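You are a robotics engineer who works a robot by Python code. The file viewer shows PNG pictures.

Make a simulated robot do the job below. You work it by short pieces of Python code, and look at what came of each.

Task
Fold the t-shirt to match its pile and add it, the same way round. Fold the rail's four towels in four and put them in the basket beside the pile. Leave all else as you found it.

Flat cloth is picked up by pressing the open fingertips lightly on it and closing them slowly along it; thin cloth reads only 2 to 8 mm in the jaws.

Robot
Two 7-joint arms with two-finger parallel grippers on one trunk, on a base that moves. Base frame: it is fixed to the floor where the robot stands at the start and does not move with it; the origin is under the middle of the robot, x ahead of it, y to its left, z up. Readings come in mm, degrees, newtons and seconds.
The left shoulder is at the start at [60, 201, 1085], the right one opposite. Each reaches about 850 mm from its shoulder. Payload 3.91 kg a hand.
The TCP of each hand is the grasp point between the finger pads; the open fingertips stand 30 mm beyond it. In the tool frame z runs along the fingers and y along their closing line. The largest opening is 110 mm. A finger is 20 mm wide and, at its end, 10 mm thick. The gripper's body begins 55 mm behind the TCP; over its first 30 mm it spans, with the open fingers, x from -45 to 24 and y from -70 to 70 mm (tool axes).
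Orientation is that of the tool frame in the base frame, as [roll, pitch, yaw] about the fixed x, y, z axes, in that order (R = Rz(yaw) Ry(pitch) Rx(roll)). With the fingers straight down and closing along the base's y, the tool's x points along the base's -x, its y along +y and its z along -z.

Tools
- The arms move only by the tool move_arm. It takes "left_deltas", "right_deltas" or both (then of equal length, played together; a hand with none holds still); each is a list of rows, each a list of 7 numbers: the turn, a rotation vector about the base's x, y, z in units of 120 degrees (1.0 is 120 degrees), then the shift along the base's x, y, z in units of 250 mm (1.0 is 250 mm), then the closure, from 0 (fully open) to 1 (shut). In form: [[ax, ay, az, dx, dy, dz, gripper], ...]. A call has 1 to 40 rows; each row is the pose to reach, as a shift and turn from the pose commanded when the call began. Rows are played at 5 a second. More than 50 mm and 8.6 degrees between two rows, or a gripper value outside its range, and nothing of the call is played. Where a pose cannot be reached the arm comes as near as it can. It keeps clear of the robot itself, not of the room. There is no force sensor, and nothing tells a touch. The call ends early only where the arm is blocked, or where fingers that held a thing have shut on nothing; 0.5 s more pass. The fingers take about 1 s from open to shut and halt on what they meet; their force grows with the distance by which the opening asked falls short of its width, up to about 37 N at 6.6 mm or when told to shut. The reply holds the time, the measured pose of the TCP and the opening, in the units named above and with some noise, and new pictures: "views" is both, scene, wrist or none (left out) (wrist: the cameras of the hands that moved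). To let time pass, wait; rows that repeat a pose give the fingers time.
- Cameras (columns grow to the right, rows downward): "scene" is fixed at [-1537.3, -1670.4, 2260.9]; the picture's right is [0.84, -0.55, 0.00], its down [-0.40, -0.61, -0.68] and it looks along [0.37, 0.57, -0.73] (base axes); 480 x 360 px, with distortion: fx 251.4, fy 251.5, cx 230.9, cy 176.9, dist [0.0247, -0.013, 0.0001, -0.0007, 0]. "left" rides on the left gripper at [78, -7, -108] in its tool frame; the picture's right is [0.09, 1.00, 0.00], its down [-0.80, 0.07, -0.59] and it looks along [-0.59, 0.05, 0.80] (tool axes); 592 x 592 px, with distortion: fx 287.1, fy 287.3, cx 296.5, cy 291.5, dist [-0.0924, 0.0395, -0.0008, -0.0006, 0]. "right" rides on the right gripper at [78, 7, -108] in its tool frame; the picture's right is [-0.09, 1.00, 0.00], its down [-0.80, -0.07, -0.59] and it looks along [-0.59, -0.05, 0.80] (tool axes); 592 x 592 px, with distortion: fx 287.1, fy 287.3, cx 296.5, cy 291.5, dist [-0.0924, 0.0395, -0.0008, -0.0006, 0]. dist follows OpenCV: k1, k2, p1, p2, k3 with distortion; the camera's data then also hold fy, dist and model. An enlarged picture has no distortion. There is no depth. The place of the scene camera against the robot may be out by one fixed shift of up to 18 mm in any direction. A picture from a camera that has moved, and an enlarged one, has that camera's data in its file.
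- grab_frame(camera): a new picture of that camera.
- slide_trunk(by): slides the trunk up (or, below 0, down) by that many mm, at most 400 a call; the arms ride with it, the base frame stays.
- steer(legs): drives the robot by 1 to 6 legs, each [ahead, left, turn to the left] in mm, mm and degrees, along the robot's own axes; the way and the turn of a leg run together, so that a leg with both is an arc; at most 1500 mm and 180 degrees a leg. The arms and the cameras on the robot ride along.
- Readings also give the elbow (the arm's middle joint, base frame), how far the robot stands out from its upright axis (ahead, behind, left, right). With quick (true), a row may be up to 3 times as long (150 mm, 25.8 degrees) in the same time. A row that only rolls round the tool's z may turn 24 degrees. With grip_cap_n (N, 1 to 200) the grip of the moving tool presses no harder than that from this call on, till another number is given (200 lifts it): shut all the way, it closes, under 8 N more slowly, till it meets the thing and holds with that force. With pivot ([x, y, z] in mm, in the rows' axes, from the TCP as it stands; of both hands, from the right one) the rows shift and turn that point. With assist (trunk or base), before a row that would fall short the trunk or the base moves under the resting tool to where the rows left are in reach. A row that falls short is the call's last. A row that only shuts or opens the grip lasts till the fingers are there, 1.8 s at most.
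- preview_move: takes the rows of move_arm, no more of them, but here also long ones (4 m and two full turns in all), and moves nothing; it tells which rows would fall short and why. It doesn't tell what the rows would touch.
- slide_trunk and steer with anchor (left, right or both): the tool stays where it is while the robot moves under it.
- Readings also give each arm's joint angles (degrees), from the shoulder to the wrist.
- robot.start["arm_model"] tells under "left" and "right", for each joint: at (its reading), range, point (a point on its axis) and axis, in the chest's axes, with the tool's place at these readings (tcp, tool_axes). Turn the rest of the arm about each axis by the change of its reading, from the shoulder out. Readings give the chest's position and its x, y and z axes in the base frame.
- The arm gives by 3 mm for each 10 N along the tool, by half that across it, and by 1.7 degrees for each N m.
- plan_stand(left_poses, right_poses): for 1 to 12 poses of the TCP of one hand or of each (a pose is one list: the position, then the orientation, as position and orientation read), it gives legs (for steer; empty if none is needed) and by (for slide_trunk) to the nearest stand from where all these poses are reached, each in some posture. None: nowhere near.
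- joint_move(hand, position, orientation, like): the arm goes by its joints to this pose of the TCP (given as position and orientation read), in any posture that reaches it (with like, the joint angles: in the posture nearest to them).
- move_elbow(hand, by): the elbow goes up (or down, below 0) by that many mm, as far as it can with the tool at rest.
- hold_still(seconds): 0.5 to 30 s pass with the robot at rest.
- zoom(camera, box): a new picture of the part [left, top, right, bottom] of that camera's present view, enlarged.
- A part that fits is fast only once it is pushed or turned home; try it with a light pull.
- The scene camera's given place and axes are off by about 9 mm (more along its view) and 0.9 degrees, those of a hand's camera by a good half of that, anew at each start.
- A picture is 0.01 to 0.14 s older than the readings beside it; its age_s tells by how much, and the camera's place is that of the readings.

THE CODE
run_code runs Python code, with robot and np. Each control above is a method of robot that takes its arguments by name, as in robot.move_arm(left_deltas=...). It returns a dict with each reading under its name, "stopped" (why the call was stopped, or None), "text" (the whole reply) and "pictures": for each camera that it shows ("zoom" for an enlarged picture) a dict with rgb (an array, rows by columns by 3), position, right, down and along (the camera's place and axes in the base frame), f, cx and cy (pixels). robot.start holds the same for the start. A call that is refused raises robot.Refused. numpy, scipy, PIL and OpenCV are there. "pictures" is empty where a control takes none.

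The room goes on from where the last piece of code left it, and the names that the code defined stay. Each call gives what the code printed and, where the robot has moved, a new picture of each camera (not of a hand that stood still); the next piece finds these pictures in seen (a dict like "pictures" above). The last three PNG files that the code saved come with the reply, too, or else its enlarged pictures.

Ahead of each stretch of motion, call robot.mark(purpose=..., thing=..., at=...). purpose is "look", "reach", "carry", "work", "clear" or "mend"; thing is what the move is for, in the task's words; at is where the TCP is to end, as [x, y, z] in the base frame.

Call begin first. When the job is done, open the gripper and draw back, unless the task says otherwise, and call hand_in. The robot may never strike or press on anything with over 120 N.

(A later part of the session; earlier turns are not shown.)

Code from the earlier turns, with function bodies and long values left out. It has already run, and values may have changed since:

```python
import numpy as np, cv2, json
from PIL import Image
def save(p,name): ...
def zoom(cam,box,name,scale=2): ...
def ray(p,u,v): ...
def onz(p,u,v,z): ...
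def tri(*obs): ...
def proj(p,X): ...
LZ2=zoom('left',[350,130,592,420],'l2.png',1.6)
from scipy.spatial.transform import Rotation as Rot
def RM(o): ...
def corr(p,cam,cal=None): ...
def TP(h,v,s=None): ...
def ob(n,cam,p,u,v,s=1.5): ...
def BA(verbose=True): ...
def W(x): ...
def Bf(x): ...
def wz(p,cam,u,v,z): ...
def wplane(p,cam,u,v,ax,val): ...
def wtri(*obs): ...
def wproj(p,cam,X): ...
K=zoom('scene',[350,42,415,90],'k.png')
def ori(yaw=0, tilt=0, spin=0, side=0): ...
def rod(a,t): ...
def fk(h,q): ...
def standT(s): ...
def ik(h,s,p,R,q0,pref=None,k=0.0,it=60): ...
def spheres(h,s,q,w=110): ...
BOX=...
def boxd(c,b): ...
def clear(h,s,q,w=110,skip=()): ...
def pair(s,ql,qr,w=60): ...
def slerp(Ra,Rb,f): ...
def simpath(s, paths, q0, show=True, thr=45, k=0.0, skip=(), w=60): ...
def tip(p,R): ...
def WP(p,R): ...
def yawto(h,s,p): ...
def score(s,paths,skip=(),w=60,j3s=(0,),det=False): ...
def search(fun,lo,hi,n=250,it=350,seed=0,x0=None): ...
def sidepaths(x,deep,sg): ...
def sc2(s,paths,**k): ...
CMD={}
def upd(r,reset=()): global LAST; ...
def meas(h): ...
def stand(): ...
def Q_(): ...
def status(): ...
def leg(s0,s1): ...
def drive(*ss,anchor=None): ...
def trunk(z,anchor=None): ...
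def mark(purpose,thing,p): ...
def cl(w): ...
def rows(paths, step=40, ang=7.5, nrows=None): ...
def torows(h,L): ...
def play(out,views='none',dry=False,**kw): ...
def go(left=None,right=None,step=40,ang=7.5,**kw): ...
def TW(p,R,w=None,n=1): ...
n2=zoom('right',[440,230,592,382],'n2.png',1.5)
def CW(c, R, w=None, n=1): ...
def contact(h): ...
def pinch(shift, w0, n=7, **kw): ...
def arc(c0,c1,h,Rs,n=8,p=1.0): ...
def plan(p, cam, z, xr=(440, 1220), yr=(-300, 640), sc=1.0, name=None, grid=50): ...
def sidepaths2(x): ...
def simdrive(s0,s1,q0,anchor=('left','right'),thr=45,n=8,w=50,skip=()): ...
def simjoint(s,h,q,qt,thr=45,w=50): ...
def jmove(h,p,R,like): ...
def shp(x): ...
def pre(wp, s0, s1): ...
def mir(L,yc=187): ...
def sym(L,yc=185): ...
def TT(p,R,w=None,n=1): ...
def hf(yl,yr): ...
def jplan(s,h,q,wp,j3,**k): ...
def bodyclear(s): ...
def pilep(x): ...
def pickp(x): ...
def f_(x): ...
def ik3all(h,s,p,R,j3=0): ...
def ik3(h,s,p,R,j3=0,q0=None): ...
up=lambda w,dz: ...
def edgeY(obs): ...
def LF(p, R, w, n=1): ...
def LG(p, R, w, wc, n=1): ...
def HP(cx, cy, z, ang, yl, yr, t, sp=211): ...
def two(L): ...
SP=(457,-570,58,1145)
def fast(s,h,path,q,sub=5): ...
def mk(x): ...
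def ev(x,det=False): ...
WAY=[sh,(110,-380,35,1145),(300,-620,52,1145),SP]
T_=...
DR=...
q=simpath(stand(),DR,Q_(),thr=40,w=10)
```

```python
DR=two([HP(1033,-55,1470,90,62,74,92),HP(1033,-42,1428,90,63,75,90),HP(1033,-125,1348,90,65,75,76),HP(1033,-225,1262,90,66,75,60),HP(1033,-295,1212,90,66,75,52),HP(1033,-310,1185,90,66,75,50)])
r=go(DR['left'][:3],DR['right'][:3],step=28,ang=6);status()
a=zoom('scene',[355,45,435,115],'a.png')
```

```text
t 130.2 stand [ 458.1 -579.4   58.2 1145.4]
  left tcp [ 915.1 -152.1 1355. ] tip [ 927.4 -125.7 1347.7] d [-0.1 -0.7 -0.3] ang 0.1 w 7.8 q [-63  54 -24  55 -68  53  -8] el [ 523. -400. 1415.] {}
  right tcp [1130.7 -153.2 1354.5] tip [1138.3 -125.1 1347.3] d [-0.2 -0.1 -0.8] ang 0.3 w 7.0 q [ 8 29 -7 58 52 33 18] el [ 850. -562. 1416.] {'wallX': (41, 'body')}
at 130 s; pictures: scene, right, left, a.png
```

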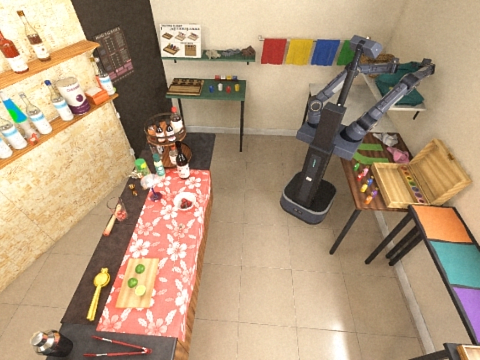

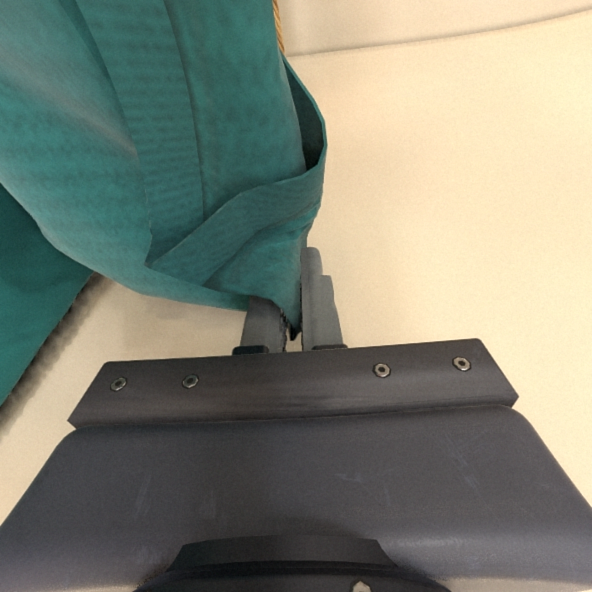

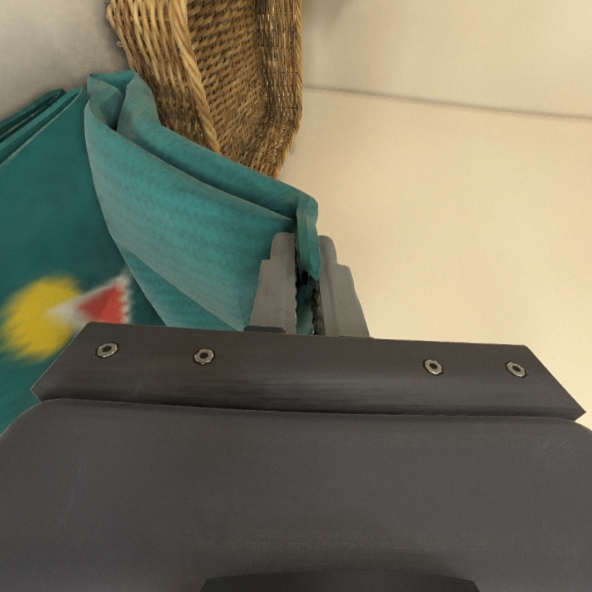

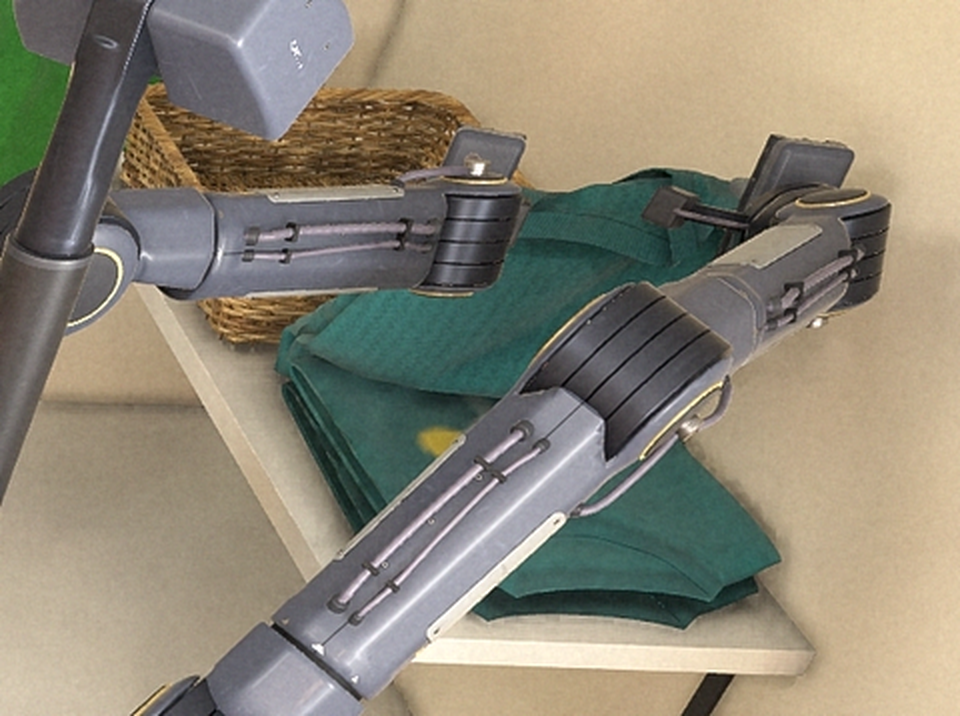

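```python
r=go(DR['left'][3:],DR['right'][3:],step=25,ang=6);status()
a=zoom('scene',[355,45,435,115],'a.png')
```

```text
t 133.4 stand [ 458.1 -579.4   58.2 1145.5]
  left tcp [ 917.9 -330.7 1204.1] tip [ 927.1 -309.6 1184.9] d [-0.3  0.3 -0.2] ang 0.3 w 7.8 q [-71  61 -12  58 -50  69  -4] el [ 547. -446. 1394.] {'pile': (25, 'fing')}
  right tcp [1132.3 -332.  1204.6] tip [1138.2 -309.8 1185.3] d [-0.3  0.2  0.3] ang 0.1 w 7.4 q [ 17  18 -17  82  39  45  14] el [ 829. -625. 1439.] {'wallX': (28, 'body'), 'pile': (26, 'fing')}
at 133 s; pictures: scene, right, left, a.png
```

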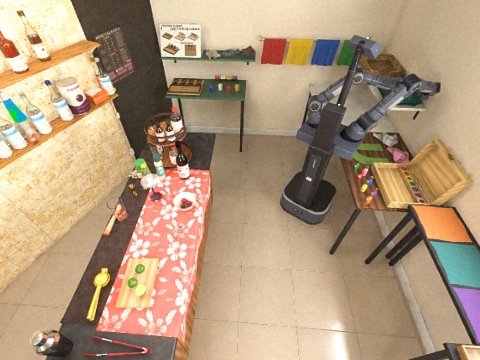

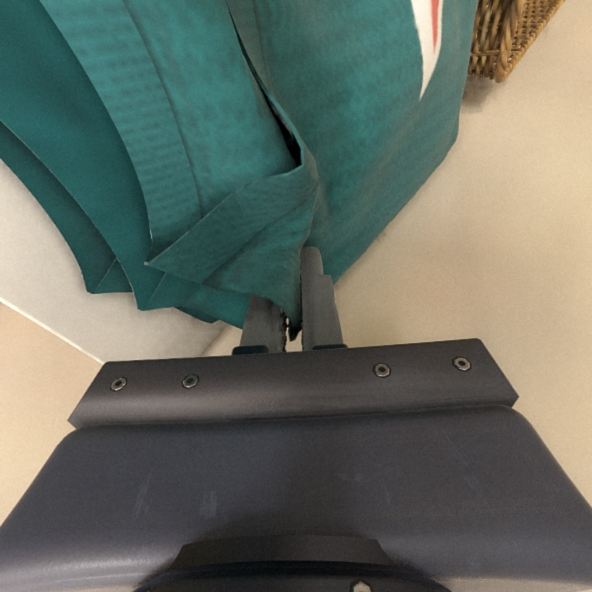

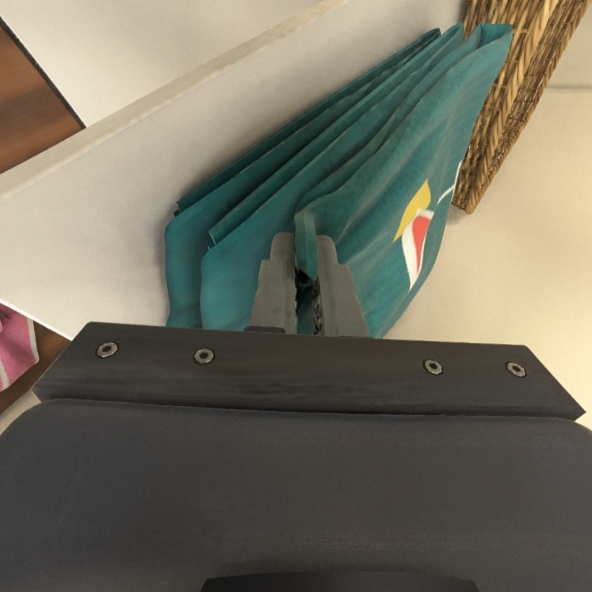

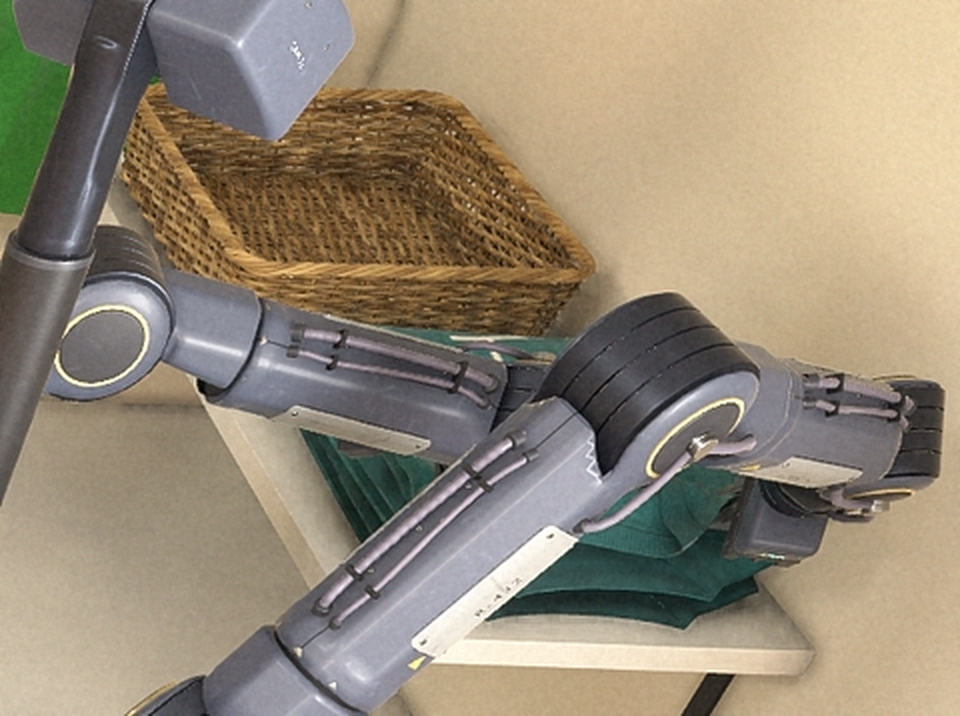

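```python
def rel(h,w,back,dz=0,n=2,dx=0):
    p,R=BASE[h];y=R[:,1]*np.sign(R[2,1]);d=R[:,2].copy();d[2]*=.45;d/=np.linalg.norm(d)
    return (p+y*(w-8)/2-d*back+[dx,0,dz],R,w,n)
BASE=dict(CMD)
P={h:[rel(h,26,0),rel(h,26,40,n=3),rel(h,26,85,n=3),rel(h,26,110,90,n=2,dx=-60)] for h in BASE}
q=simpath(stand(),P,Q_(),thr=30,w=26)
mark('clear','folded t-shirt',P['right'][-1][0])
r=go(P['left'],P['right']);status()
a=zoom('scene',[355,45,435,115],'a.png')
```

```text
0 l [ 921 -326 1211] q [-70  62 -11  55 -49  69  -6] el [ 549 -446 1391]  {'pile': (19, 'fing')} 
0 r [1134 -327 1211] q [ 16  19 -17  79  39  46  16] el [ 832 -620 1437]  {'wallX': (21, 'body'), 'pile': (20, 'fing')} (23, 'wrist', 'fore')
1 l [ 905 -360 1225] q [-74  60 -11  57 -49  72  -4] el [ 535 -461 1401]  {'pile': (26, 'fing')} 
1 r [1124 -363 1225] q [ 18  13 -18  83  38  49  14] el [ 814 -643 1447]  {'wallX': (22, 'body'), 'pile': (26, 'fing')} (17, 'wrist', 'fore')
2 l [ 888 -398 1241] q [-78  58 -10  58 -48  76  -3] el [ 521 -478 1410]  {} 
2 r [1113 -403 1241] q [ 20   8 -20  85  37  52  12] el [ 793 -666 1455]  {} (7, 'wrist', 'fore')
3 l [ 819 -420 1340] q [-83  46 -10  60 -48  87  -8] el [ 456 -475 1450]  {} 
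3 r [1047 -426 1340] q [ 13  -6 -15  85  21  60  32] el [ 731 -723 1464]  {} (7, 'wrist', 'fore')
t 137.0 stand [ 458.1 -579.4   58.1 1145.4]
  left tcp [ 818.9 -420.1 1340.1] tip [ 828.1 -399.1 1320.8] d [ 0.2 -0.4  0.1] ang 0.3 w 25.9 q [-83  46 -10  60 -47  88  -8] el [ 456. -472. 1450.] {}
  right tcp [1046.9 -425.9 1339. ] tip [1052.8 -403.7 1319.7] d [-0.5  0.1 -1. ] ang 0.2 w 26.3 q [ 14  -7 -14  86  21  60  32] el [ 729. -723. 1464.] {}
at 137 s; pictures: scene, right, left, a.png
```

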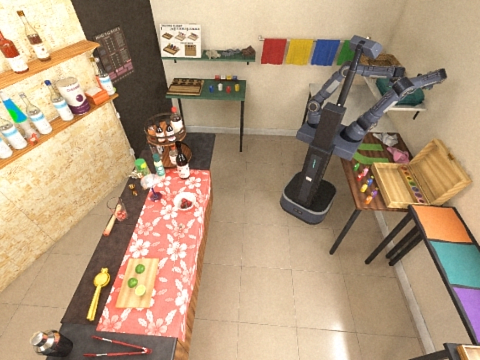

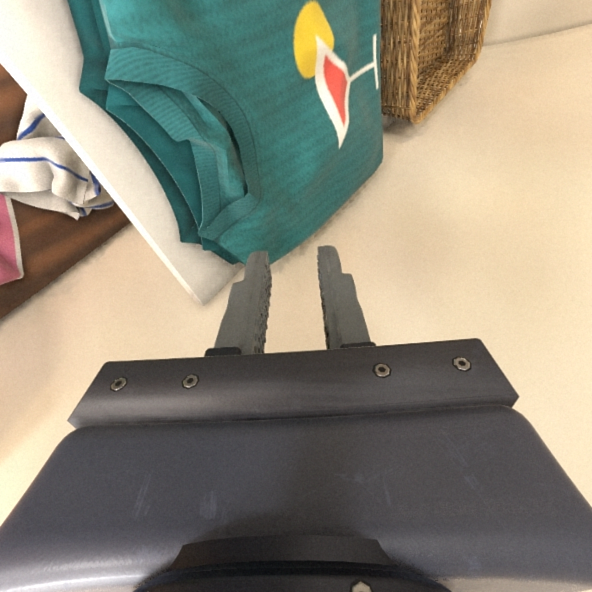

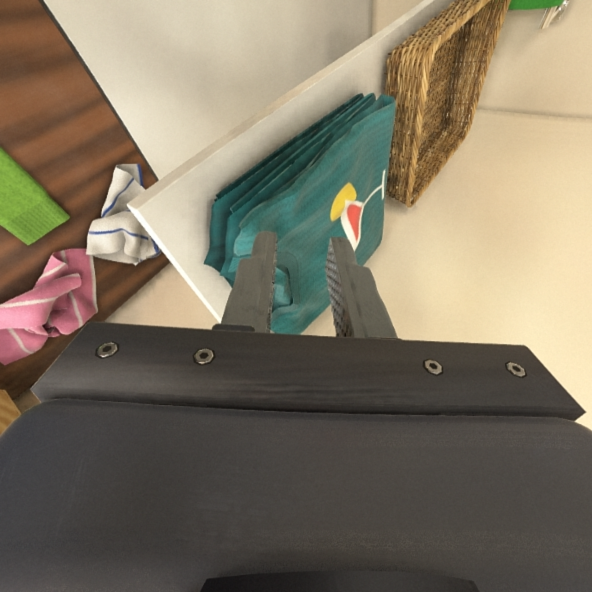

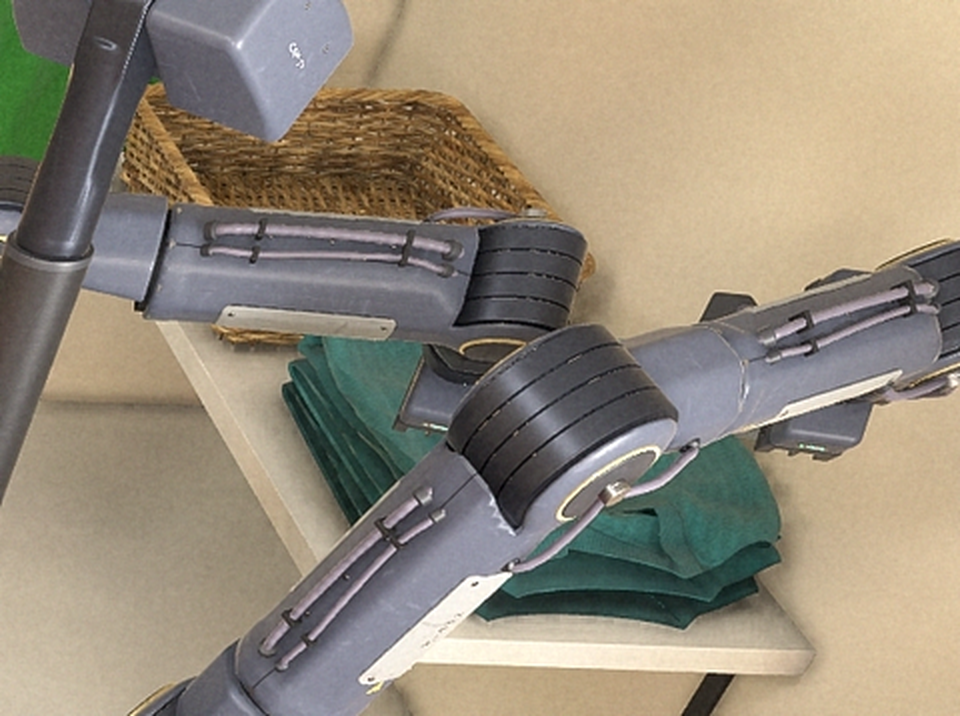

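```python
L7=seen['left'];R7=seen['right']
p1=plan(R7,'right',1175,xr=(840,1220),yr=(-450,60),sc=1.6);p2=plan(L7,'left',1175,xr=(840,1220),yr=(-450,60),sc=1.6)
Image.fromarray(np.vstack([p2,p1])).save('p.png')
b=zoom('right',[50,0,400,300],'b.png',1.6);c=zoom('left',[190,70,430,340],'c.png',1.6)
```

```text
at 137 s; pictures: p.png, b.png, c.png
```

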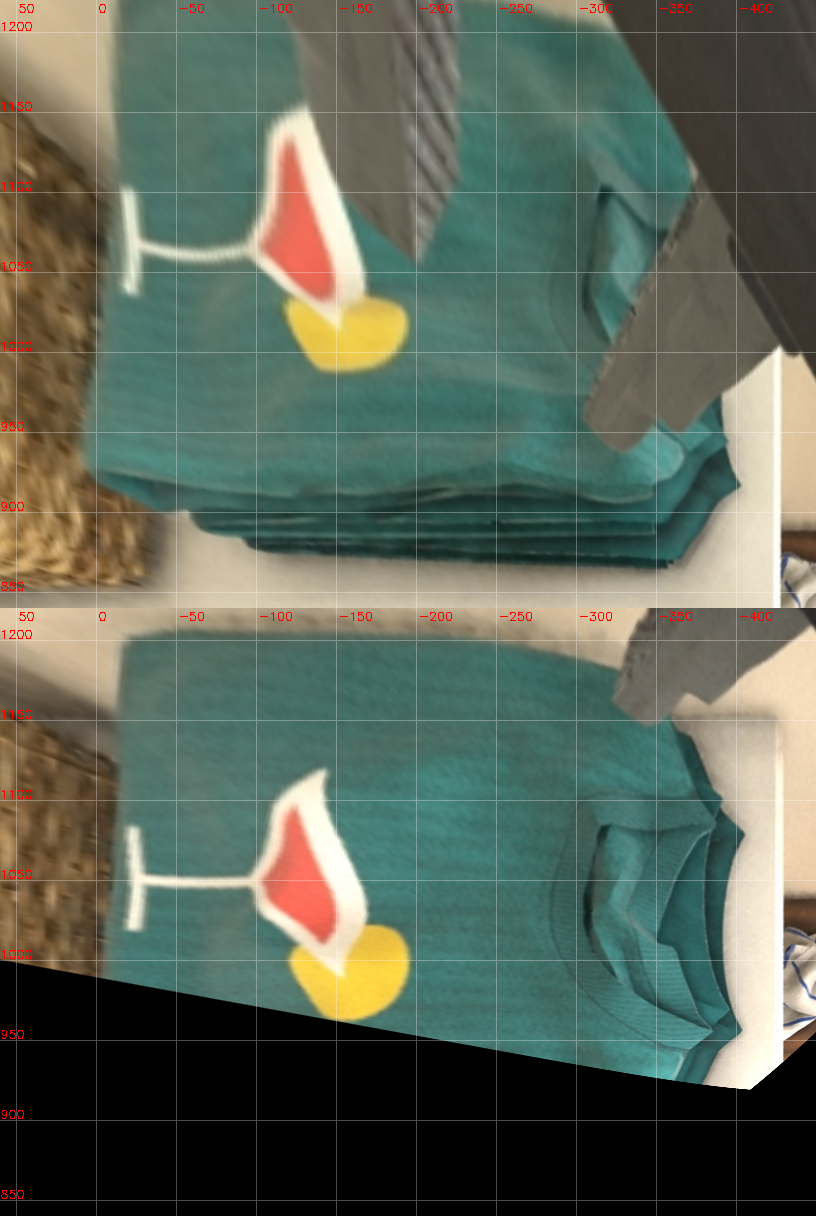

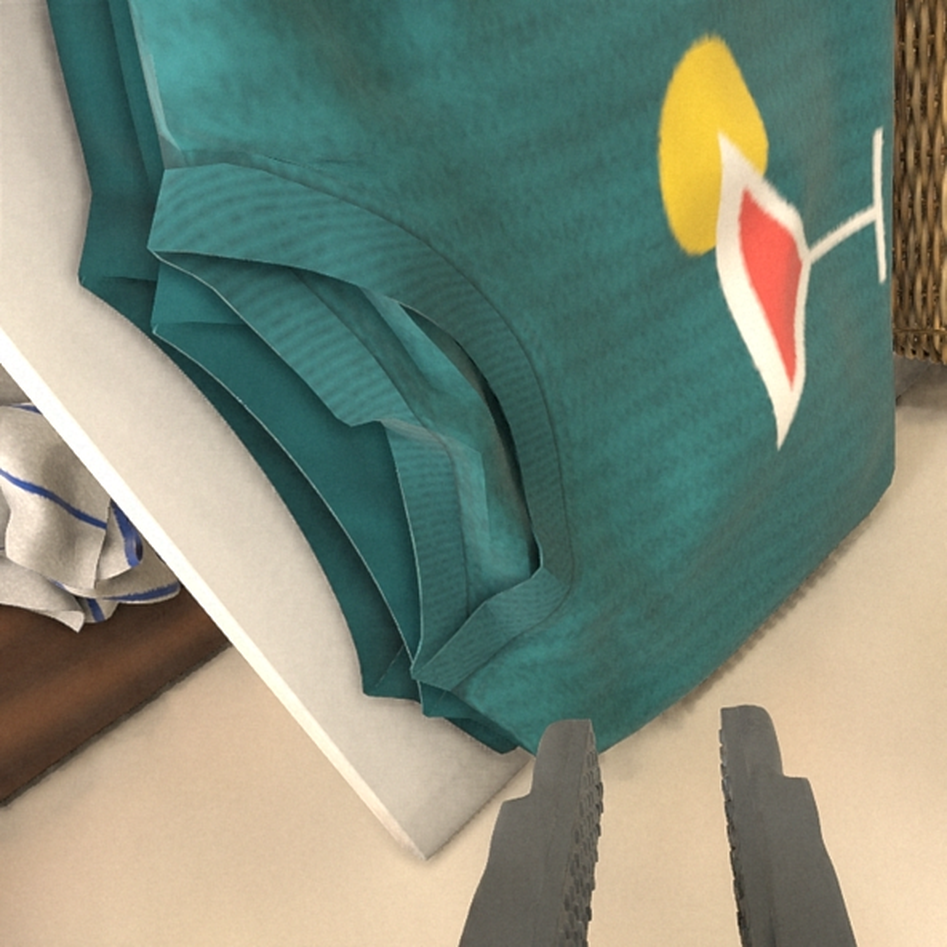

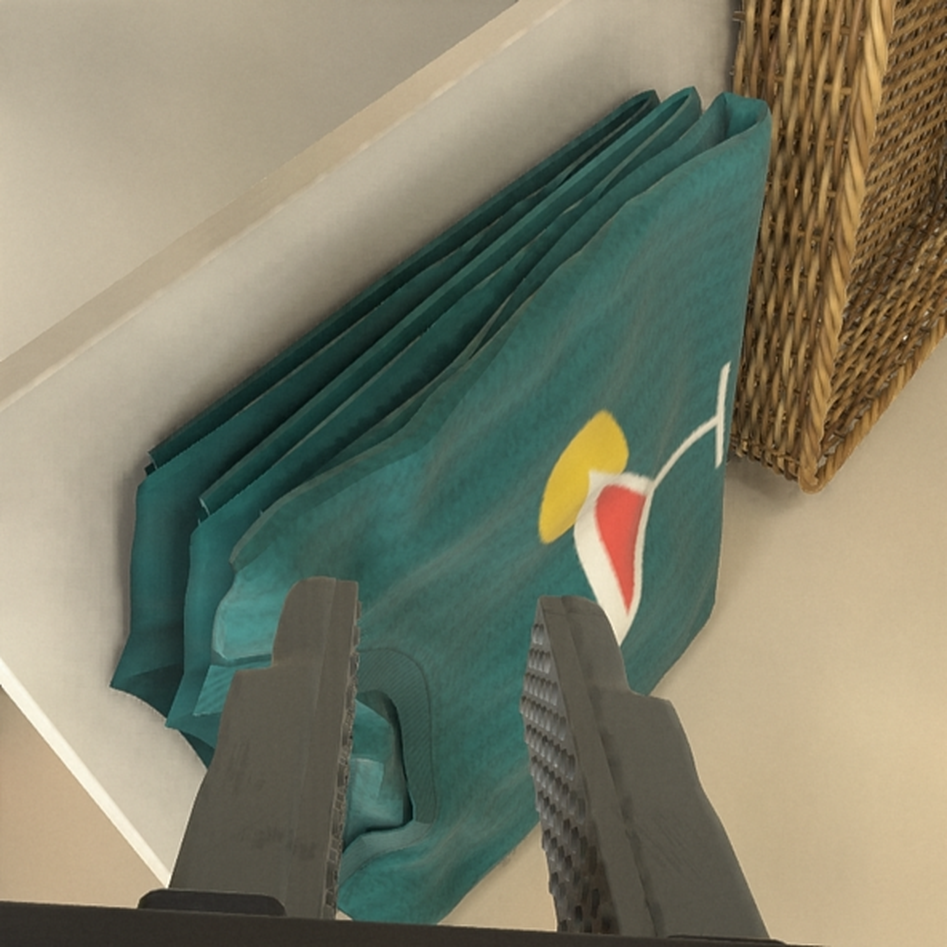

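```python
G2=zoom('scene',[235,25,315,85],'g2.png');G3=zoom('scene',[300,25,380,85],'g3.png')
print('basket rim near-right corner',wtri((L7,'left',410,206),(R7,'right',415,122),(K,'scene',826,432)))
for z in (1205,1212,1220): print(z,[wz(K,'scene',u,v,z) for u,v in((318,425),(828,432),(172,175),(612,182))])
print('inner floor',[wz(K,'scene',u,v,1133) for u,v in((255,300),(565,298),(660,425))])
```

```text
basket rim near-right corner (array([1164.1,   56.4, 1206.5]), [0.5, 2.5, 2.7])
1205 [array([ 870.6,   58.1, 1205. ]), array([1170.1,   66.2, 1205. ]), array([ 880.3,  424.6, 1205. ]), array([1166.1,  428.9, 1205. ])]
1212 [array([ 863.5,   42.6, 1212. ]), array([1161. ,   50.7, 1212. ]), array([ 873.1,  406.7, 1212. ]), array([1157. ,  410.9, 1212. ])]
1220 [array([ 855.3,   24.9, 1220. ]), array([1150.5,   32.9, 1220. ]), array([ 864.9,  386.2, 1220. ]), array([1146.6,  390.4, 1220. ])]
inner floor [array([ 955.6,  403.4, 1133. ]), array([1163.7,  418.3, 1133. ]), array([1161.3,  229.8, 1133. ])]
at 137 s; pictures: g2.png, g3.png
```

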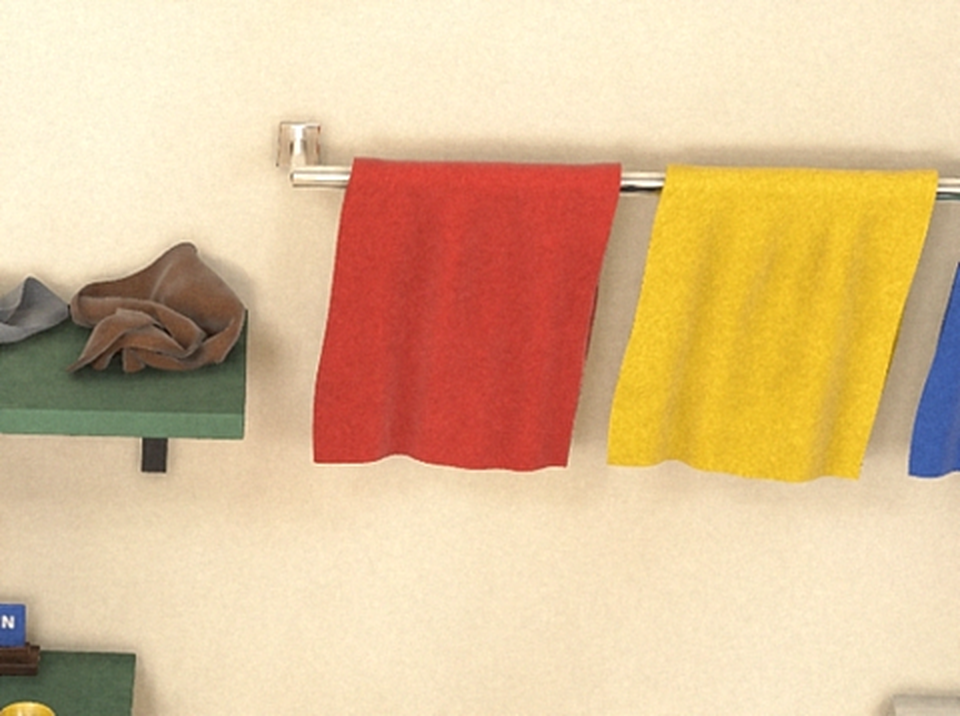

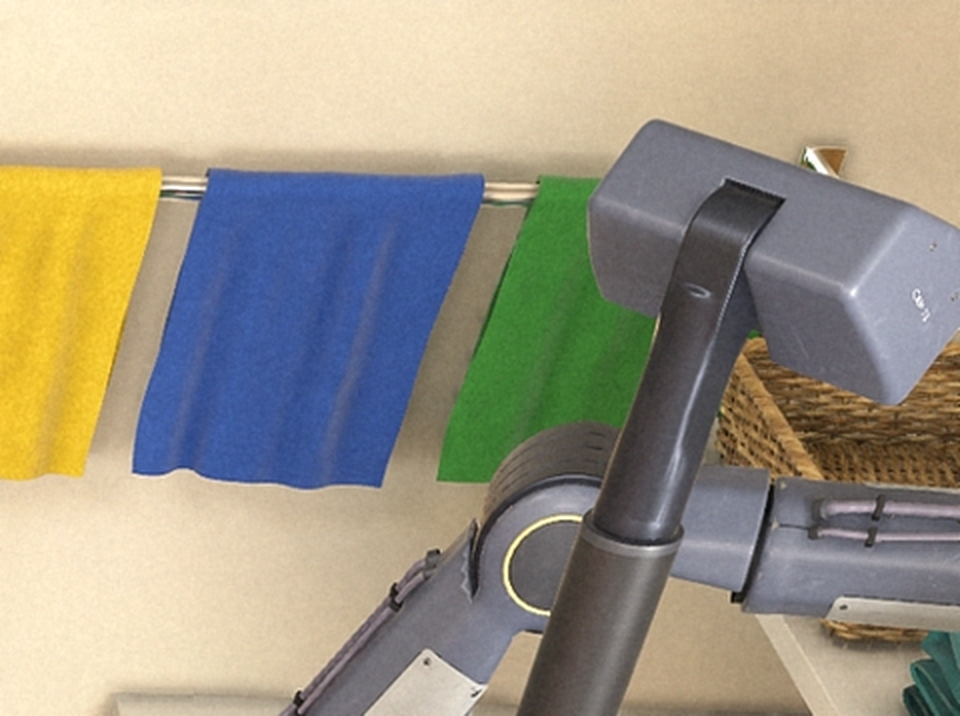

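```python
gs=wplane(G2,'scene',248,310,1,635);print('green shelf back',gs,'front',wz(G2,'scene',243,414,gs[2]),'cloth top',wplane(G2,'scene',190,243,1,560))
gt=wplane(G2,'scene',135,655,1,635);print('green table',gt)
for nm,p,pts in (('red',G2,((314,462),(567,466),(355,157),(621,163))),('yel',G2,((608,463),(859,479),(667,164),(937,170))),('blue',G3,((133,472),(382,486),(210,168),(484,175))),('green',G3,((437,480),))):
    print(nm,[wplane(p,'scene',u,v,1,546 if v>400 else 566) for u,v in pts])
print('rail',wplane(G2,'scene',293,176,1,566),wplane(G2,'scene',320,167,1,566),wplane(G2,'scene',320,187,1,566),'mount',wplane(G2,'scene',300,143,1,632))
print(wtri((G2,'scene',567,466),(LZ2,'left',625,343)),wtri((G2,'scene',859,479),(n2,'right',449,342)),wtri((G3,'scene',133,472),(n2,'right',275,455)))
```

```text
green shelf back [-164.5  635.  1129.8] front [-166.   412.5 1129.8] cloth top [-219.6  560.  1214.3]
green table [-256.   635.   797.6]
red [array([ -96.9,  546. , 1032. ]), array([ 132.7,  546. , 1034. ]), array([ -81.6,  566. , 1284.6]), array([ 144.8,  566. , 1283.8])]
yel [array([ 169.2,  546. , 1037.6]), array([ 396.2,  546. , 1028.7]), array([ 183.7,  566. , 1283.7]), array([ 410.8,  566. , 1282.9])]
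blue [array([ 440. ,  546. , 1033.6]), array([ 663.2,  546. , 1026.5]), array([ 452. ,  566. , 1283.3]), array([ 680.2,  566. , 1281.9])]
green [array([ 710. ,  546. , 1033.2])]
rail [-133.5  566.  1268.5] [-110.9  566.  1276.1] [-109.6  566.  1260.1] mount [-127.9  632.  1272.6]
(array([ 133. ,  545. , 1034.2]), [0.4, 0.4]) (array([ 396.7,  546.4, 1028. ]), [0.6, 0.6]) (array([ 440.2,  546.2, 1033.4]), [0.2, 0.2])
at 137 s; pictures: none, as the robot has not moved
```

```python
BOX['gshelf']=([-1100,410,1100],[-163,635,1218]);BOX['green']=([-1100,215,765],[-255,635,800]);BOX['pile']=([895,-403,1127],[1183,-5,1195])
BOX['basket']=([866,53,1127],[1174,430,1209]);BOX['rail']=([-135,548,1255],[990,635,1285])
TOW={'red':(-97,133),'yellow':(169,397),'blue':(440,665),'green':(710,938)}
SPIN={'left':90,'right':-90}
def o2(h,d,t,sk=0):
    R=ori(d,t,SPIN[h]);n=R[:,1]*(1 if h=='left' else -1)
    return Rot.from_rotvec(n*np.radians(sk)).as_matrix()@R
def H2_(cx,cy,z,d,t,sk=(0,0),sp=180,w=None,n=1):
    v=np.array([-np.sin(np.radians(d)),np.cos(np.radians(d)),0])*sp/2;c=np.array([cx,cy,z],float)
    return TW(c+v,o2('left',d,t,sk[0]),w,n),TW(c-v,o2('right',d,t,sk[1]),w,n)
def railseq(xc,sk=(0,0),E=(546,1030),al=38):
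    t=90+al
    return [H2_(xc,E[0]-50,E[1]-34,90,t,sk,w=46),H2_(xc,E[0]+8,E[1]+10,90,t,sk,w=46),H2_(xc,E[0]+13,E[1]+32,90,t,sk,w=46)]
SR=(18,-255,90,1085);SU=(85,200,0,1085)
rs=railseq(18);pull=[H2_(18,500,1080,90,120),H2_(18,380,1180,90,110),H2_(18,235,1330,90,102)]
q={h:ik3(h,SR,*rs[0][i][:2],-10)[0] for i,h in enumerate(('left','right'))}
q=simpath(SR,two(rs+pull),q,thr=40,w=46,skip=('towels',))
S_b=(18,-420,90,1085);q=simdrive(SR,S_b,q,anchor=());q=simdrive(S_b,(60,-60,45,1085),q,anchor=());q=simdrive((60,-60,45,1085),SU,q,anchor=())
uf=[H2_(555,200,1225,0,100),H2_(680,200,1090,0,95),H2_(815,200,955,0,85),H2_(700,200,885,0,68),H2_(600,200,802,0,55),H2_(545,200,850,0,55)]
q=simpath(SU,two(uf),q,thr=40,w=20);qU=q
```

```text
0 l [-72 472 978] q [  -8   90  -10   58    0  -93 -103] el [-140  138 1102]  {} 
0 r [108 472 978] q [  -8   90  -10   58    0  -93 -103] el [ 176  138 1102]  {} 
1 l [ -72  530 1022] q [  -8   91  -10   42    0  -79 -103] el [-139  139 1095]  {} 
1 r [ 108  530 1022] q [  -8   91  -10   42    0  -79 -103] el [ 175  139 1095]  {} 
2 l [ -72  535 1044] q [  -8   89  -10   43    0  -78 -103] el [-140  138 1110]  {} 
2 r [ 108  535 1044] q [  -8   89  -10   43    0  -78 -103] el [ 176  138 1110]  {} 
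3 l [ -72  474 1065] q [ -12   72   -9   74    3  -84 -105] el [-154  118 1205]  {} 
3 r [ 108  474 1065] q [ -12   72   -9   74    3  -84 -105] el [ 189  118 1205]  {} 
4 l [ -72  352 1170] q [ -21   42   -5  110   11  -81 -113] el [-192   15 1349]  {} 
4 r [ 108  352 1170] q [ -21   42   -5  110   11  -81 -113] el [ 228   15 1349]  {} 
5 l [ -72  206 1324] q [ -37    3    3  125   42  -60 -143] el [-289 -181 1406]  {} 
5 r [ 108  206 1324] q [ -37    3    3  125   42  -60 -143] el [ 324 -182 1406]  {} 
drive l [ -37    3    3  125   42  -60 -143] tcp [ -72.   41. 1324.] el [-289. -346. 1406.] {}
drive r [ -37    3    3  125   42  -60 -143] tcp [ 108.   41. 1324.] el [ 324. -347. 1406.] {}
  pair (64, 'wrist', 'wrist') body (239, 'chest-table', '', 0) err 0.0
drive l [ -37    3    3  125   42  -60 -143] tcp [ 322.  329. 1324.] el [-105.  209. 1406.] {}
drive r [ -37    3    3  125   42  -60 -143] tcp [ 449.  202. 1324.] el [ 328. -225. 1406.] {}
  pair (64, 'wrist', 'wrist') body (171, 'chest-table', '', 0) err 0.0
drive l [ -37    3    3  125   42  -60 -143] tcp [ 546.  290. 1324.] el [ 159.  507. 1406.] {'towels': (11, 'upper'), 'rail': (19, 'upper')}
drive r [ -37    3    3  125   42  -60 -143] tcp [ 546.  110. 1324.] el [ 158. -106. 1406.] {}
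  pair (64, 'wrist', 'wrist') body (51, 'base-leg', (-282, 240), 0) err 0.0
0 l [ 525  290 1220] q [ -36   13    2  138   35  -76 -127] el [ 207  471 1410]  {'rail': (21, 'upper'), 'towels': (13, 'upper')} 
0 r [ 525  110 1220] q [ -36   13    2  138   35  -76 -127] el [ 207  -71 1410]  {} 
1 l [ 650  290 1087] q [ -23   43   -5  121   18  -78 -111] el [ 357  402 1347]  {} 
1 r [ 650  110 1087] q [ -23   43   -5  121   18  -78 -111] el [ 357   -1 1347]  {} 
2 l [785 290 958] q [ -14   66   -7   89   14  -59 -110] el [ 443  380 1241]  {} 
2 r [785 110 958] q [ -14   66   -7   89   14  -59 -110] el [ 443   20 1241]  {} 
3 l [672 290 896] q [ -16   61   -5  110   21  -59 -110] el [ 429  383 1266]  {} 
3 r [672 110 896] q [ -16   61   -5  110   21  -59 -110] el [ 429   18 1266]  {} 
4 l [575 290 819] q [ -15   67   -4  121   23  -63 -107] el [ 445  371 1236]  {'table': (13, 'body')} 
4 r [575 110 819] q [ -15   67   -4  121   23  -63 -107] el [ 445   30 1236]  {'table': (13, 'body')} 
5 l [520 290 867] q [ -19   60   -1  134   29  -68 -106] el [ 419  369 1279]  {'table': (22, 'body')} 
5 r [520 110 867] q [ -19   60   -1  134   29  -68 -106] el [ 419   31 1279]  {'table': (22, 'body')}
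at 137 s; pictures: none, as the robot has not moved
```

```python
YU=130;SU=(85,YU,0,1085)
pull=[H2_(18,500,1080,90,120),H2_(18,380,1180,90,105),H2_(18,245,1320,90,92)]
q={h:ik3(h,SR,*rs[0][i][:2],-10)[0] for i,h in enumerate(('left','right'))}
q=simpath(SR,two(rs+pull),q,show=False)
uf=[H2_(555,YU,1225,0,90),H2_(680,YU,1090,0,88),H2_(815,YU,955,0,80),H2_(700,YU,885,0,66),H2_(600,YU,802,0,55),H2_(550,YU,845,0,55)]
qU=simpath(SU,two(uf),q,thr=40,w=20)
for yl,yr in ((-15,25),(-25,35)):
    P={'left':[TW((640,YU+120,900),ori(yl,42,55),40),TW((750,YU+50,880),ori(yl,24,20),56),CW((785,YU,830),ori(0,18),56),CW((785,YU,784),ori(0,18),56)],
       'right':[TW((555,YU-110,890),ori(yr,38,-45),40),TW((570,YU-60,870),ori(yr,22,-10),56),CW((590,YU,830),ori(0,18),56),CW((590,YU,784),ori(0,18),56)]}
    q=simpath(SU,P,qU,thr=40,w=56)
up_={'left':[CW((770,YU,900),ori(0,18)),CW((700,YU,1080),ori(0,14)),CW((690,YU,1300),ori(0,10))],'right':[CW((575,YU,900),ori(0,18)),CW((505,YU,1080),ori(0,14)),CW((495,YU,1300),ori(0,10))]}
q=simpath(SU,up_,q,thr=40,w=12)
SB=(520,230,0,1145);q=simdrive(SU,(*SU[:3],1145),q,anchor=());q=simdrive((*SU[:3],1145),SB,q,anchor=())
bk={'left':[CW((1120,370,1300),ori(0,8)),CW((1120,370,1240),ori(0,5)),CW((1120,265,1150),ori(0,5)),CW((1120,265,1260),ori(0,5))],'right':[CW((925,370,1300),ori(0,5)),CW((925,370,1240),ori(0,0)),CW((925,265,1150),ori(0,0)),CW((925,265,1260),ori(0,0))]}
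q=simpath(SB,bk,q,thr=30,w=12,skip=('basket',))
```

```text
0 l [ 525  220 1225] q [ -38    6    3  135   48  -62 -138] el [ 173  425 1409]  {} 
0 r [ 525   40 1225] q [ -38    6    2  135   48  -62 -138] el [ 173 -164 1409]  {} 
1 l [ 650  220 1091] q [ -24   38   -5  121   23  -68 -115] el [ 335  342 1364]  {} 
1 r [ 650   40 1091] q [ -24   38   -5  121   22  -68 -115] el [ 335  -81 1364]  {} 
2 l [785 220 960] q [ -14   63   -7   89   17  -52 -112] el [ 436  314 1254]  {} 
2 r [785  40 960] q [ -14   63   -7   89   17  -52 -112] el [ 436  -53 1254]  {} 
3 l [673 220 897] q [ -16   60   -5  110   22  -56 -111] el [ 425  314 1272]  {} 
3 r [673  40 897] q [ -16   60   -6  110   22  -56 -111] el [ 425  -53 1272]  {} 
4 l [575 220 819] q [ -15   67   -4  121   23  -63 -107] el [ 444  300 1236]  {'table': (13, 'body')} 
4 r [575  40 819] q [ -15   67   -4  121   23  -63 -107] el [ 444  -39 1236]  {'table': (13, 'body')} 
5 l [525 220 862] q [ -19   60   -1  132   28  -68 -106] el [ 421  298 1275]  {'table': (21, 'body')} 
5 r [525  40 862] q [ -19   61   -1  132   28  -68 -106] el [ 422  -38 1275]  {'table': (21, 'body')} 
0 l [621 255 922] q [  -5   40    0  116   31  -18 -105] el [ 359  401 1336]  {} 
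0 r [538  12 914] q [  1  35   7 129  23 -19 -97] el [ 336 -169 1346]  {} 
1 l [738 183 907] q [-42  76 -60  71  59  42 -55] el [ 386  153 1239]  {} 
1 r [560  65 898] q [-50  53 -45 112  66  19 -77] el [ 317   56 1347]  {} (-9, 'upper', 'fore')
2 l [785 130 862] q [-35  94 -72  39  56  58   3] el [ 419  142 1133]  {} 
2 r [590 130 862] q [-64  79 -59  96  65  35 -19] el [ 288  187 1249]  {} (-106, 'upper', 'fore')
3 l [785 130 816] q [-33  98 -71  37  57  54   3] el [ 425  145 1105]  {} 
3 r [590 130 816] q [-60  83 -54  95  70  29 -22] el [ 309  188 1226]  {} (-96, 'upper', 'fore')
0 l [622 258 922] q [   2   39    5  114   15  -11 -102] el [ 356  430 1329]  {} 
0 r [540   9 914] q [  8  34  10 127  10 -11 -96] el [ 331 -192 1339]  {} 
1 l [739 185 907] q [-34  68 -43  70  42  36 -60] el [ 403  212 1266]  {} 
1 r [561  64 898] q [-37  47 -30 112  44  14 -71] el [ 339  -10 1355]  {} 
2 l [785 130 862] q [-34  90 -61  39  44  55   6] el [ 425  155 1148]  {} 
2 r [590 130 862] q [-61  75 -54  96  57  30 -14] el [ 300  168 1267]  {} (-98, 'upper', 'fore')
3 l [785 130 816] q [-32  95 -61  37  45  52   6] el [ 431  157 1120]  {} 
3 r [590 130 816] q [-57  79 -49  95  60  24 -17] el [ 323  168 1244]  {} (-105, 'upper', 'fore')
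0 l [770 130 932] q [-39  83 -63  45  43  59   4] el [ 404  148 1198]  {} 
0 r [575 130 932] q [-69  69 -62  99  51  38 -10] el [ 256  163 1302]  {} (-105, 'upper', 'fore')
1 l [ 702  130 1112] q [-50  66 -68  49  37  79   5] el [ 342  157 1296]  {} 
1 r [ 507  130 1112] q [-89  55 -82  96  34  66   2] el [ 151  121 1364]  {} (-95, 'upper', 'fore')
2 l [ 695  130 1331] q [-40  55 -52  14  21 108  16] el [ 357  229 1327] ERR 54 {} 
2 r [ 500  130 1331] q [-78  47 -85  51  28 108  11] el [ 194   75 1386]  {} (-74, 'fore', 'body')
drive l [-40  55 -52  14  21 108  16] tcp [ 660.  144. 1360.] el [ 357.  229. 1387.] {}
drive r [-78  47 -85  51  28 108  11] tcp [ 500.  130. 1391.] el [ 194.   75. 1446.] {}
  pair (-70, 'fore', 'body') body (70, 'mast-green', '', 0) err 0.0
drive l [-40  55 -52  14  21 108  16] tcp [1095.  244. 1360.] el [ 792.  329. 1387.] {}
drive r [-78  47 -85  51  28 108  11] tcp [ 935.  230. 1391.] el [ 629.  175. 1446.] {}
  pair (-70, 'fore', 'body') body (70, 'col-table', '', 0) err 0.0
0 l [1126  370 1331] q [-23  54 -28   9   2 114   6] el [ 832  400 1367] ERR 2 {} 
0 r [ 932  370 1331] q [-72  61 -76  37  40 112  28] el [ 669  235 1397]  {} (-77, 'fore', 'body')
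1 l [1127  370 1271] q [-25  50 -28  30   1 101   6] el [ 811  403 1389]  {'wallX': (24, 'body')} 
1 r [ 925  370 1270] q [-76  62 -75  51  41 105  24] el [ 650  248 1393]  {} (-76, 'fore', 'flange')
2 l [1127  265 1181] q [-34  55 -27  43   2  86  16] el [ 810  352 1378]  {'wallX': (24, 'body')} 
2 r [ 925  265 1180] q [-83  58 -79  84  37  85   6] el [ 616  235 1411]  {} (-64, 'fore', 'flange')
3 l [1127  265 1291] q [-30  61 -24  10   0 111  17] el [ 836  350 1349] ERR 7 {'wallX': (24, 'body')} 
3 r [ 925  265 1290] q [-80  53 -81  66  33 102  11] el [ 626  209 1428]  {} (-61, 'fore', 'body')
at 137 s; pictures: none, as the robot has not moved
```

```python
SPIN={'left':90,'right':90}
def o2(h,d,t,sk=0):
    R=ori(d,t,90);return Rot.from_rotvec(R[:,1]*np.radians(sk)).as_matrix()@R
def carry(SPn,C,dp,sk,sp=192):
    h=SPn[2];Rs,ts=standT(SPn);f=ts[:2]+Rs[:2,0]*520
    return [H2_(*C,830,dp,0,sk,sp),H2_(*C,786,dp,0,sk,sp),H2_(*C,920,dp,0,sk,sp),H2_(*f,1120,(dp+h)/2,15,(sk[0]/2,sk[1]/2),sp),H2_(*f,1290,h,35,(0,0),sp)]
bk=lambda x0,yc:[H2_(x0,yc,1330,0,38,sp=192),H2_(x0,yc,1240,0,30,sp=192),H2_(x0-105,yc,1155,0,35,sp=192),H2_(x0-120,yc,1270,0,35,sp=192)]
for SPn,sk in (((130,130,0,1085),(-12,-18)),((170,40,25,1085),(0,-10)),((220,-40,45,1085),(0,0))):
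  for j3 in (-5,15):
    print('==',SPn,j3,bodyclear(SPn))
    L=two(carry(SPn,(688,130),90,sk))
    q={h:ik3(h,SPn,*L[h][0][:2],j3)[0] for h in L}
    q=simpath(SPn,L,q,thr=35,w=40)
    SB=(400,240,0,1145);q=simpath(SB,two(bk(1140,240)),q,thr=30,w=12,skip=('basket',))
```

```text
2 l [586 130 949] q [-14  46  23 101 -55  50  70] el [ 423  356 1328]  {} 
2 r [775 130 949] q [-13  64  18  60 -51  57  46] el [ 485  -57 1248]  {} (2, 'wrist', 'fore')
3 l [ 574  195 1149] q [ -7  26  39  92 -46  80   9] el [ 334  419 1378]  {} 
3 r [ 709   60 1149] q [-13  37  19  67 -35  72  80] el [ 387 -122 1355]  {} (7, 'body', 'cam')
4 l [ 633  226 1315] q [ -3  20  47  72 -53  82 -47] el [ 305  435 1385]  {} 
4 r [ 633   34 1315] q [-26  16  14  72 -40  76 126] el [ 272 -145 1405]  {} (17, 'body', 'cam')
0 l [1122  336 1354] q [-19  58  40  10 -68  84 -76] el [ 730  413 1345] ERR 10 {'rail': (1, 'upper'), 'towels': (-5, 'upper')} 
0 r [1122  144 1354] q [-22  57  12  10 -41  82 103] el [ 723   75 1353] ERR 10 {} 
1 l [1125  336 1266] q [-16  64  40  12 -66  85 -75] el [ 750  417 1315]  {} 
1 r [1125  144 1266] q [-18  62  13  12 -39  83 103] el [ 743   73 1326]  {} 
2 l [1018  336 1180] q [  4  39  41  80 -69  59 -38] el [ 673  546 1385]  {'rail': (-20, 'upper'), 'towels': (-28, 'upper'), 'wallY': (27, 'upper')} 
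2 r [1018  144 1180] q [-16  34   8  80 -47  47 132] el [ 640   -9 1426]  {} 
3 l [1003  336 1295] q [ -1  35  45  67 -62  74 -48] el [ 652  535 1407]  {'wallY': (27, 'upper'), 'rail': (-19, 'upper'), 'towels': (-26, 'upper')} 
3 r [1003  144 1295] q [-19  29  12  67 -42  64 124] el [ 616  -12 1440]  {} 
== (170, 40, 25, 1085) -5 (90, 'chest-table', '', 0)
0 l [592 130 860] q [-41  64  -5  88 -17  43  26] el [ 402  224 1294]  {} 
0 r [779 130 860] q [ -6  57  -5  79 -32  41  51] el [ 576  -30 1271]  {} (12, 'body', 'cam')
1 l [592 130 816] q [-40  69  -6  87 -17  38  27] el [ 421  217 1267]  {} 
1 r [779 130 816] q [ -5  62  -6  78 -33  36  53] el [ 589  -17 1245]  {} (12, 'body', 'cam')
2 l [592 130 950] q [-42  54  -4  86 -15  54  25] el [ 363  239 1337]  {} 
2 r [779 130 950] q [ -9  47  -3  78 -30  52  48] el [ 549  -53 1313]  {} (4, 'wrist', 'fore')
3 l [ 556  305 1149] q [-35  24  -3  88 -30  75 -17] el [ 227  323 1402]  {} 
3 r [ 716  203 1149] q [-25  33  -4  70 -20  69  83] el [ 470  -68 1378]  {} (9, 'body', 'cam')
4 l [ 585  339 1315] q [-34  16   3  72 -37  74 -56] el [ 179  337 1408]  {} 
4 r [ 666  165 1315] q [-43  16 -10  72 -33  73 122] el [ 391 -137 1413]  {} (22, 'body', 'cam')
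0 l [1122  336 1354] q [-23  57   2  10 -32  81 -78] el [ 721  402 1355] ERR 10 {'rail': (23, 'upper'), 'towels': (15, 'upper')} 
0 r [1122  144 1354] q [-24  57  -8  10 -21  81 101] el [ 719   83 1357] ERR 10 {} 
1 l [1125  336 1266] q [-19  62   3  12 -30  83 -78] el [ 741  403 1327]  {} 
1 r [1125  144 1266] q [-20  62  -7  12 -20  82 101] el [ 739   82 1330]  {} 
2 l [1018  336 1180] q [-23  34  -3  80 -39  44 -52] el [ 632  469 1434]  {'towels': (24, 'upper')} 
2 r [1018  144 1180] q [-30  34 -15  80 -30  41 122] el [ 623   35 1441]  {} 
3 l [1003  336 1295] q [-26  29   0  67 -35  62 -60] el [ 607  476 1447]  {'towels': (21, 'upper'), 'rail': (29, 'upper')} 
3 r [1003  144 1295] q [-33  30 -12  67 -27  60 116] el [ 597   24 1453]  {} 
== (170, 40, 25, 1085) 15 (90, 'chest-table', '', 0)
0 l [592 130 860] q [-27  65  15  88 -41  49  43] el [ 419  291 1269]  {} 
0 r [779 130 860] q [  6  58  15  79 -53  49  63] el [ 603  -78 1247]  {} (12, 'body', 'cam')
1 l [592 130 816] q [-27  70  13  87 -43  45  44] el [ 435  282 1243]  {} 
1 r [779 130 816] q [  6  63  13  78 -55  44  65] el [ 613  -67 1221]  {} (12, 'body', 'cam')
2 l [592 130 950] q [-27  55  19  86 -36  60  40] el [ 384  303 1310]  {} 
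2 r [779 130 950] q [  5  49  19  78 -48  59  59] el [ 578  -97 1288]  {} (12, 'body', 'cam')
3 l [ 556  305 1149] q [-14  26  26  88 -42  81  -9] el [ 238  372 1383]  {} 
3 r [ 716  203 1149] q [-10  35  22  70 -35  73  92] el [ 507  -96 1358]  {} (9, 'body', 'cam')
4 l [ 585  339 1315] q [-12  18  33  72 -47  79 -50] el [ 191  372 1395]  {} 
4 r [ 666  165 1315] q [-22  16  19  72 -42  77 127] el [ 421 -152 1402]  {} (22, 'body', 'cam')
0 l [1122  336 1354] q [-20  58  28  10 -57  83 -76] el [ 727  411 1349] ERR 10 {'rail': (9, 'upper'), 'towels': (1, 'upper')} 
0 r [1122  144 1354] q [-21  57  17  10 -45  82 103] el [ 724   73 1352] ERR 10 {} 
1 l [1125  336 1266] q [-17  63  29  12 -55  84 -76] el [ 747  414 1320]  {} 
1 r [1125  144 1266] q [-18  62  18  12 -44  83 104] el [ 744   71 1324]  {} 
2 l [1018  336 1180] q [ -4  36  27  80 -60  53 -41] el [ 658  524 1406]  {'towels': (-10, 'upper'), 'rail': (-2, 'upper')} 
2 r [1018  144 1180] q [-12  34  13  80 -51  48 134] el [ 645  -19 1422]  {} 
3 l [1003  336 1295] q [ -7  32  32  67 -53  69 -51] el [ 635  519 1423]  {'rail': (-2, 'upper'), 'towels': (-9, 'upper')} 
3 r [1003  144 1295] q [-15  30  18  67 -45  65 125] el [ 621  -19 1436]  {} 
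== (220, -40, 45, 1085) -5 (55, 'chest-table', '', 0)
0 l [592 130 860] q [-48  66  -5  87 -14  43  12] el [ 384  173 1293]  {} 
0 r [784 130 860] q [  7  47  -5  88 -24  44  52] el [ 652  -40 1291]  {'shelf': (30, 'wrist')} 
1 l [592 130 816] q [-47  72  -6  86 -14  38  12] el [ 403  170 1266]  {} 
1 r [784 130 816] q [  8  53  -6  87 -24  39  53] el [ 666  -26 1264]  {'shelf': (34, 'wrist')} 
2 l [592 130 950] q [-49  56  -4  85 -13  54  11] el [ 343  177 1336]  {} 
2 r [784 130 950] q [  4  38  -3  87 -22  55  51] el [ 623  -69 1333]  {'shelf': (18, 'wrist'), 'basket': (24, 'wrist')} 
3 l [ 496  357 1149] q [-36  24  -7  87 -28  71 -31] el [ 176  244 1403]  {} 
3 r [ 673  284 1149] q [-23  31  -2  73 -18  69  92] el [ 542  -55 1382]  {} 
4 l [ 508  383 1315] q [-38  16  -3  72 -35  74 -57] el [ 128  236 1410]  {} 
4 r [ 643  248 1315] q [-40  16  -6  72 -34  73 123] el [ 492 -132 1412]  {} 
0 l [1122  336 1354] q [-23  57  -3  10 -27  81 -78] el [ 720  400 1355] ERR 10 {'rail': (25, 'upper'), 'towels': (17, 'upper')} 
0 r [1122  144 1354] q [-23  57  -5  10 -24  81 101] el [ 719   82 1356] ERR 10 {} 
1 l [1125  336 1266] q [-20  62  -1  12 -25  82 -78] el [ 740  401 1328]  {} 
1 r [1125  144 1266] q [-20  62  -4  12 -23  82 102] el [ 739   81 1329]  {} 
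2 l [1018  336 1180] q [-27  34  -9  80 -35  43 -54] el [ 628  459 1437]  {'towels': (29, 'upper')} 
2 r [1018  144 1180] q [-28  34 -12  80 -32  42 124] el [ 625   28 1439]  {} 
3 l [1003  336 1295] q [-29  29  -6  67 -32  61 -61] el [ 602  467 1450]  {'towels': (25, 'upper')} 
3 r [1003  144 1295] q [-31  29  -9  67 -29  60 118] el [ 600   19 1452]  {} 
== (220, -40, 45, 1085) 15 (55, 'chest-table', '', 0)
0 l [592 130 860] q [-34  67  15  87 -39  49  29] el [ 385  243 1269]  {} 
0 r [784 130 860] q [ 20  48  15  88 -42  49  65] el [ 683  -84 1268]  {'shelf': (30, 'wrist')} 
1 l [592 130 816] q [-34  72  13  86 -41  44  30] el [ 402  238 1244]  {} 
1 r [784 130 816] q [ 20  54  13  87 -45  45  66] el [ 695  -71 1242]  {'shelf': (34, 'wrist')} 
2 l [592 130 950] q [-34  58  19  85 -35  60  26] el [ 348  247 1311]  {} 
2 r [784 130 950] q [ 19  39  19  87 -37  60  61] el [ 654 -108 1310]  {'shelf': (18, 'wrist'), 'basket': (24, 'wrist')} 
3 l [ 496  357 1149] q [-14  25  23  87 -40  77 -23] el [ 166  294 1385]  {} 
3 r [ 673  284 1149] q [ -7  32  23  73 -32  72 100] el [ 583  -69 1363]  {} 
4 l [ 508  383 1315] q [-15  17  29  72 -45  78 -51] el [ 125  273 1398]  {} 
4 r [ 643  248 1315] q [-21  16  21  72 -43  77 127] el [ 523 -134 1402]  {} 
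0 l [1122  336 1354] q [-21  58  25  10 -53  82 -77] el [ 726  409 1350] ERR 10 {'rail': (11, 'upper'), 'towels': (3, 'upper')} 
0 r [1122  144 1354] q [-21  57  18  10 -47  82 103] el [ 724   73 1352] ERR 10 {} 
1 l [1125  336 1266] q [-17  63  26  12 -51  84 -76] el [ 746  412 1321]  {} 
1 r [1125  144 1266] q [-18  62  19  12 -45  83 104] el [ 744   70 1324]  {} 
2 l [1018  336 1180] q [ -6  35  23  80 -57  52 -43] el [ 653  516 1411]  {'towels': (-4, 'upper'), 'rail': (4, 'upper')} 
2 r [1018  144 1180] q [-11  34  15  80 -52  49 135] el [ 646  -22 1420]  {} 
3 l [1003  336 1295] q [-10  31  27  67 -51  68 -52] el [ 630  513 1428]  {'rail': (4, 'upper'), 'towels': (-3, 'upper')} 
3 r [1003  144 1295] q [-14  30  19  67 -46  66 126] el [ 622  -21 1435]  {}
at 137 s; pictures: none, as the robot has not moved
```

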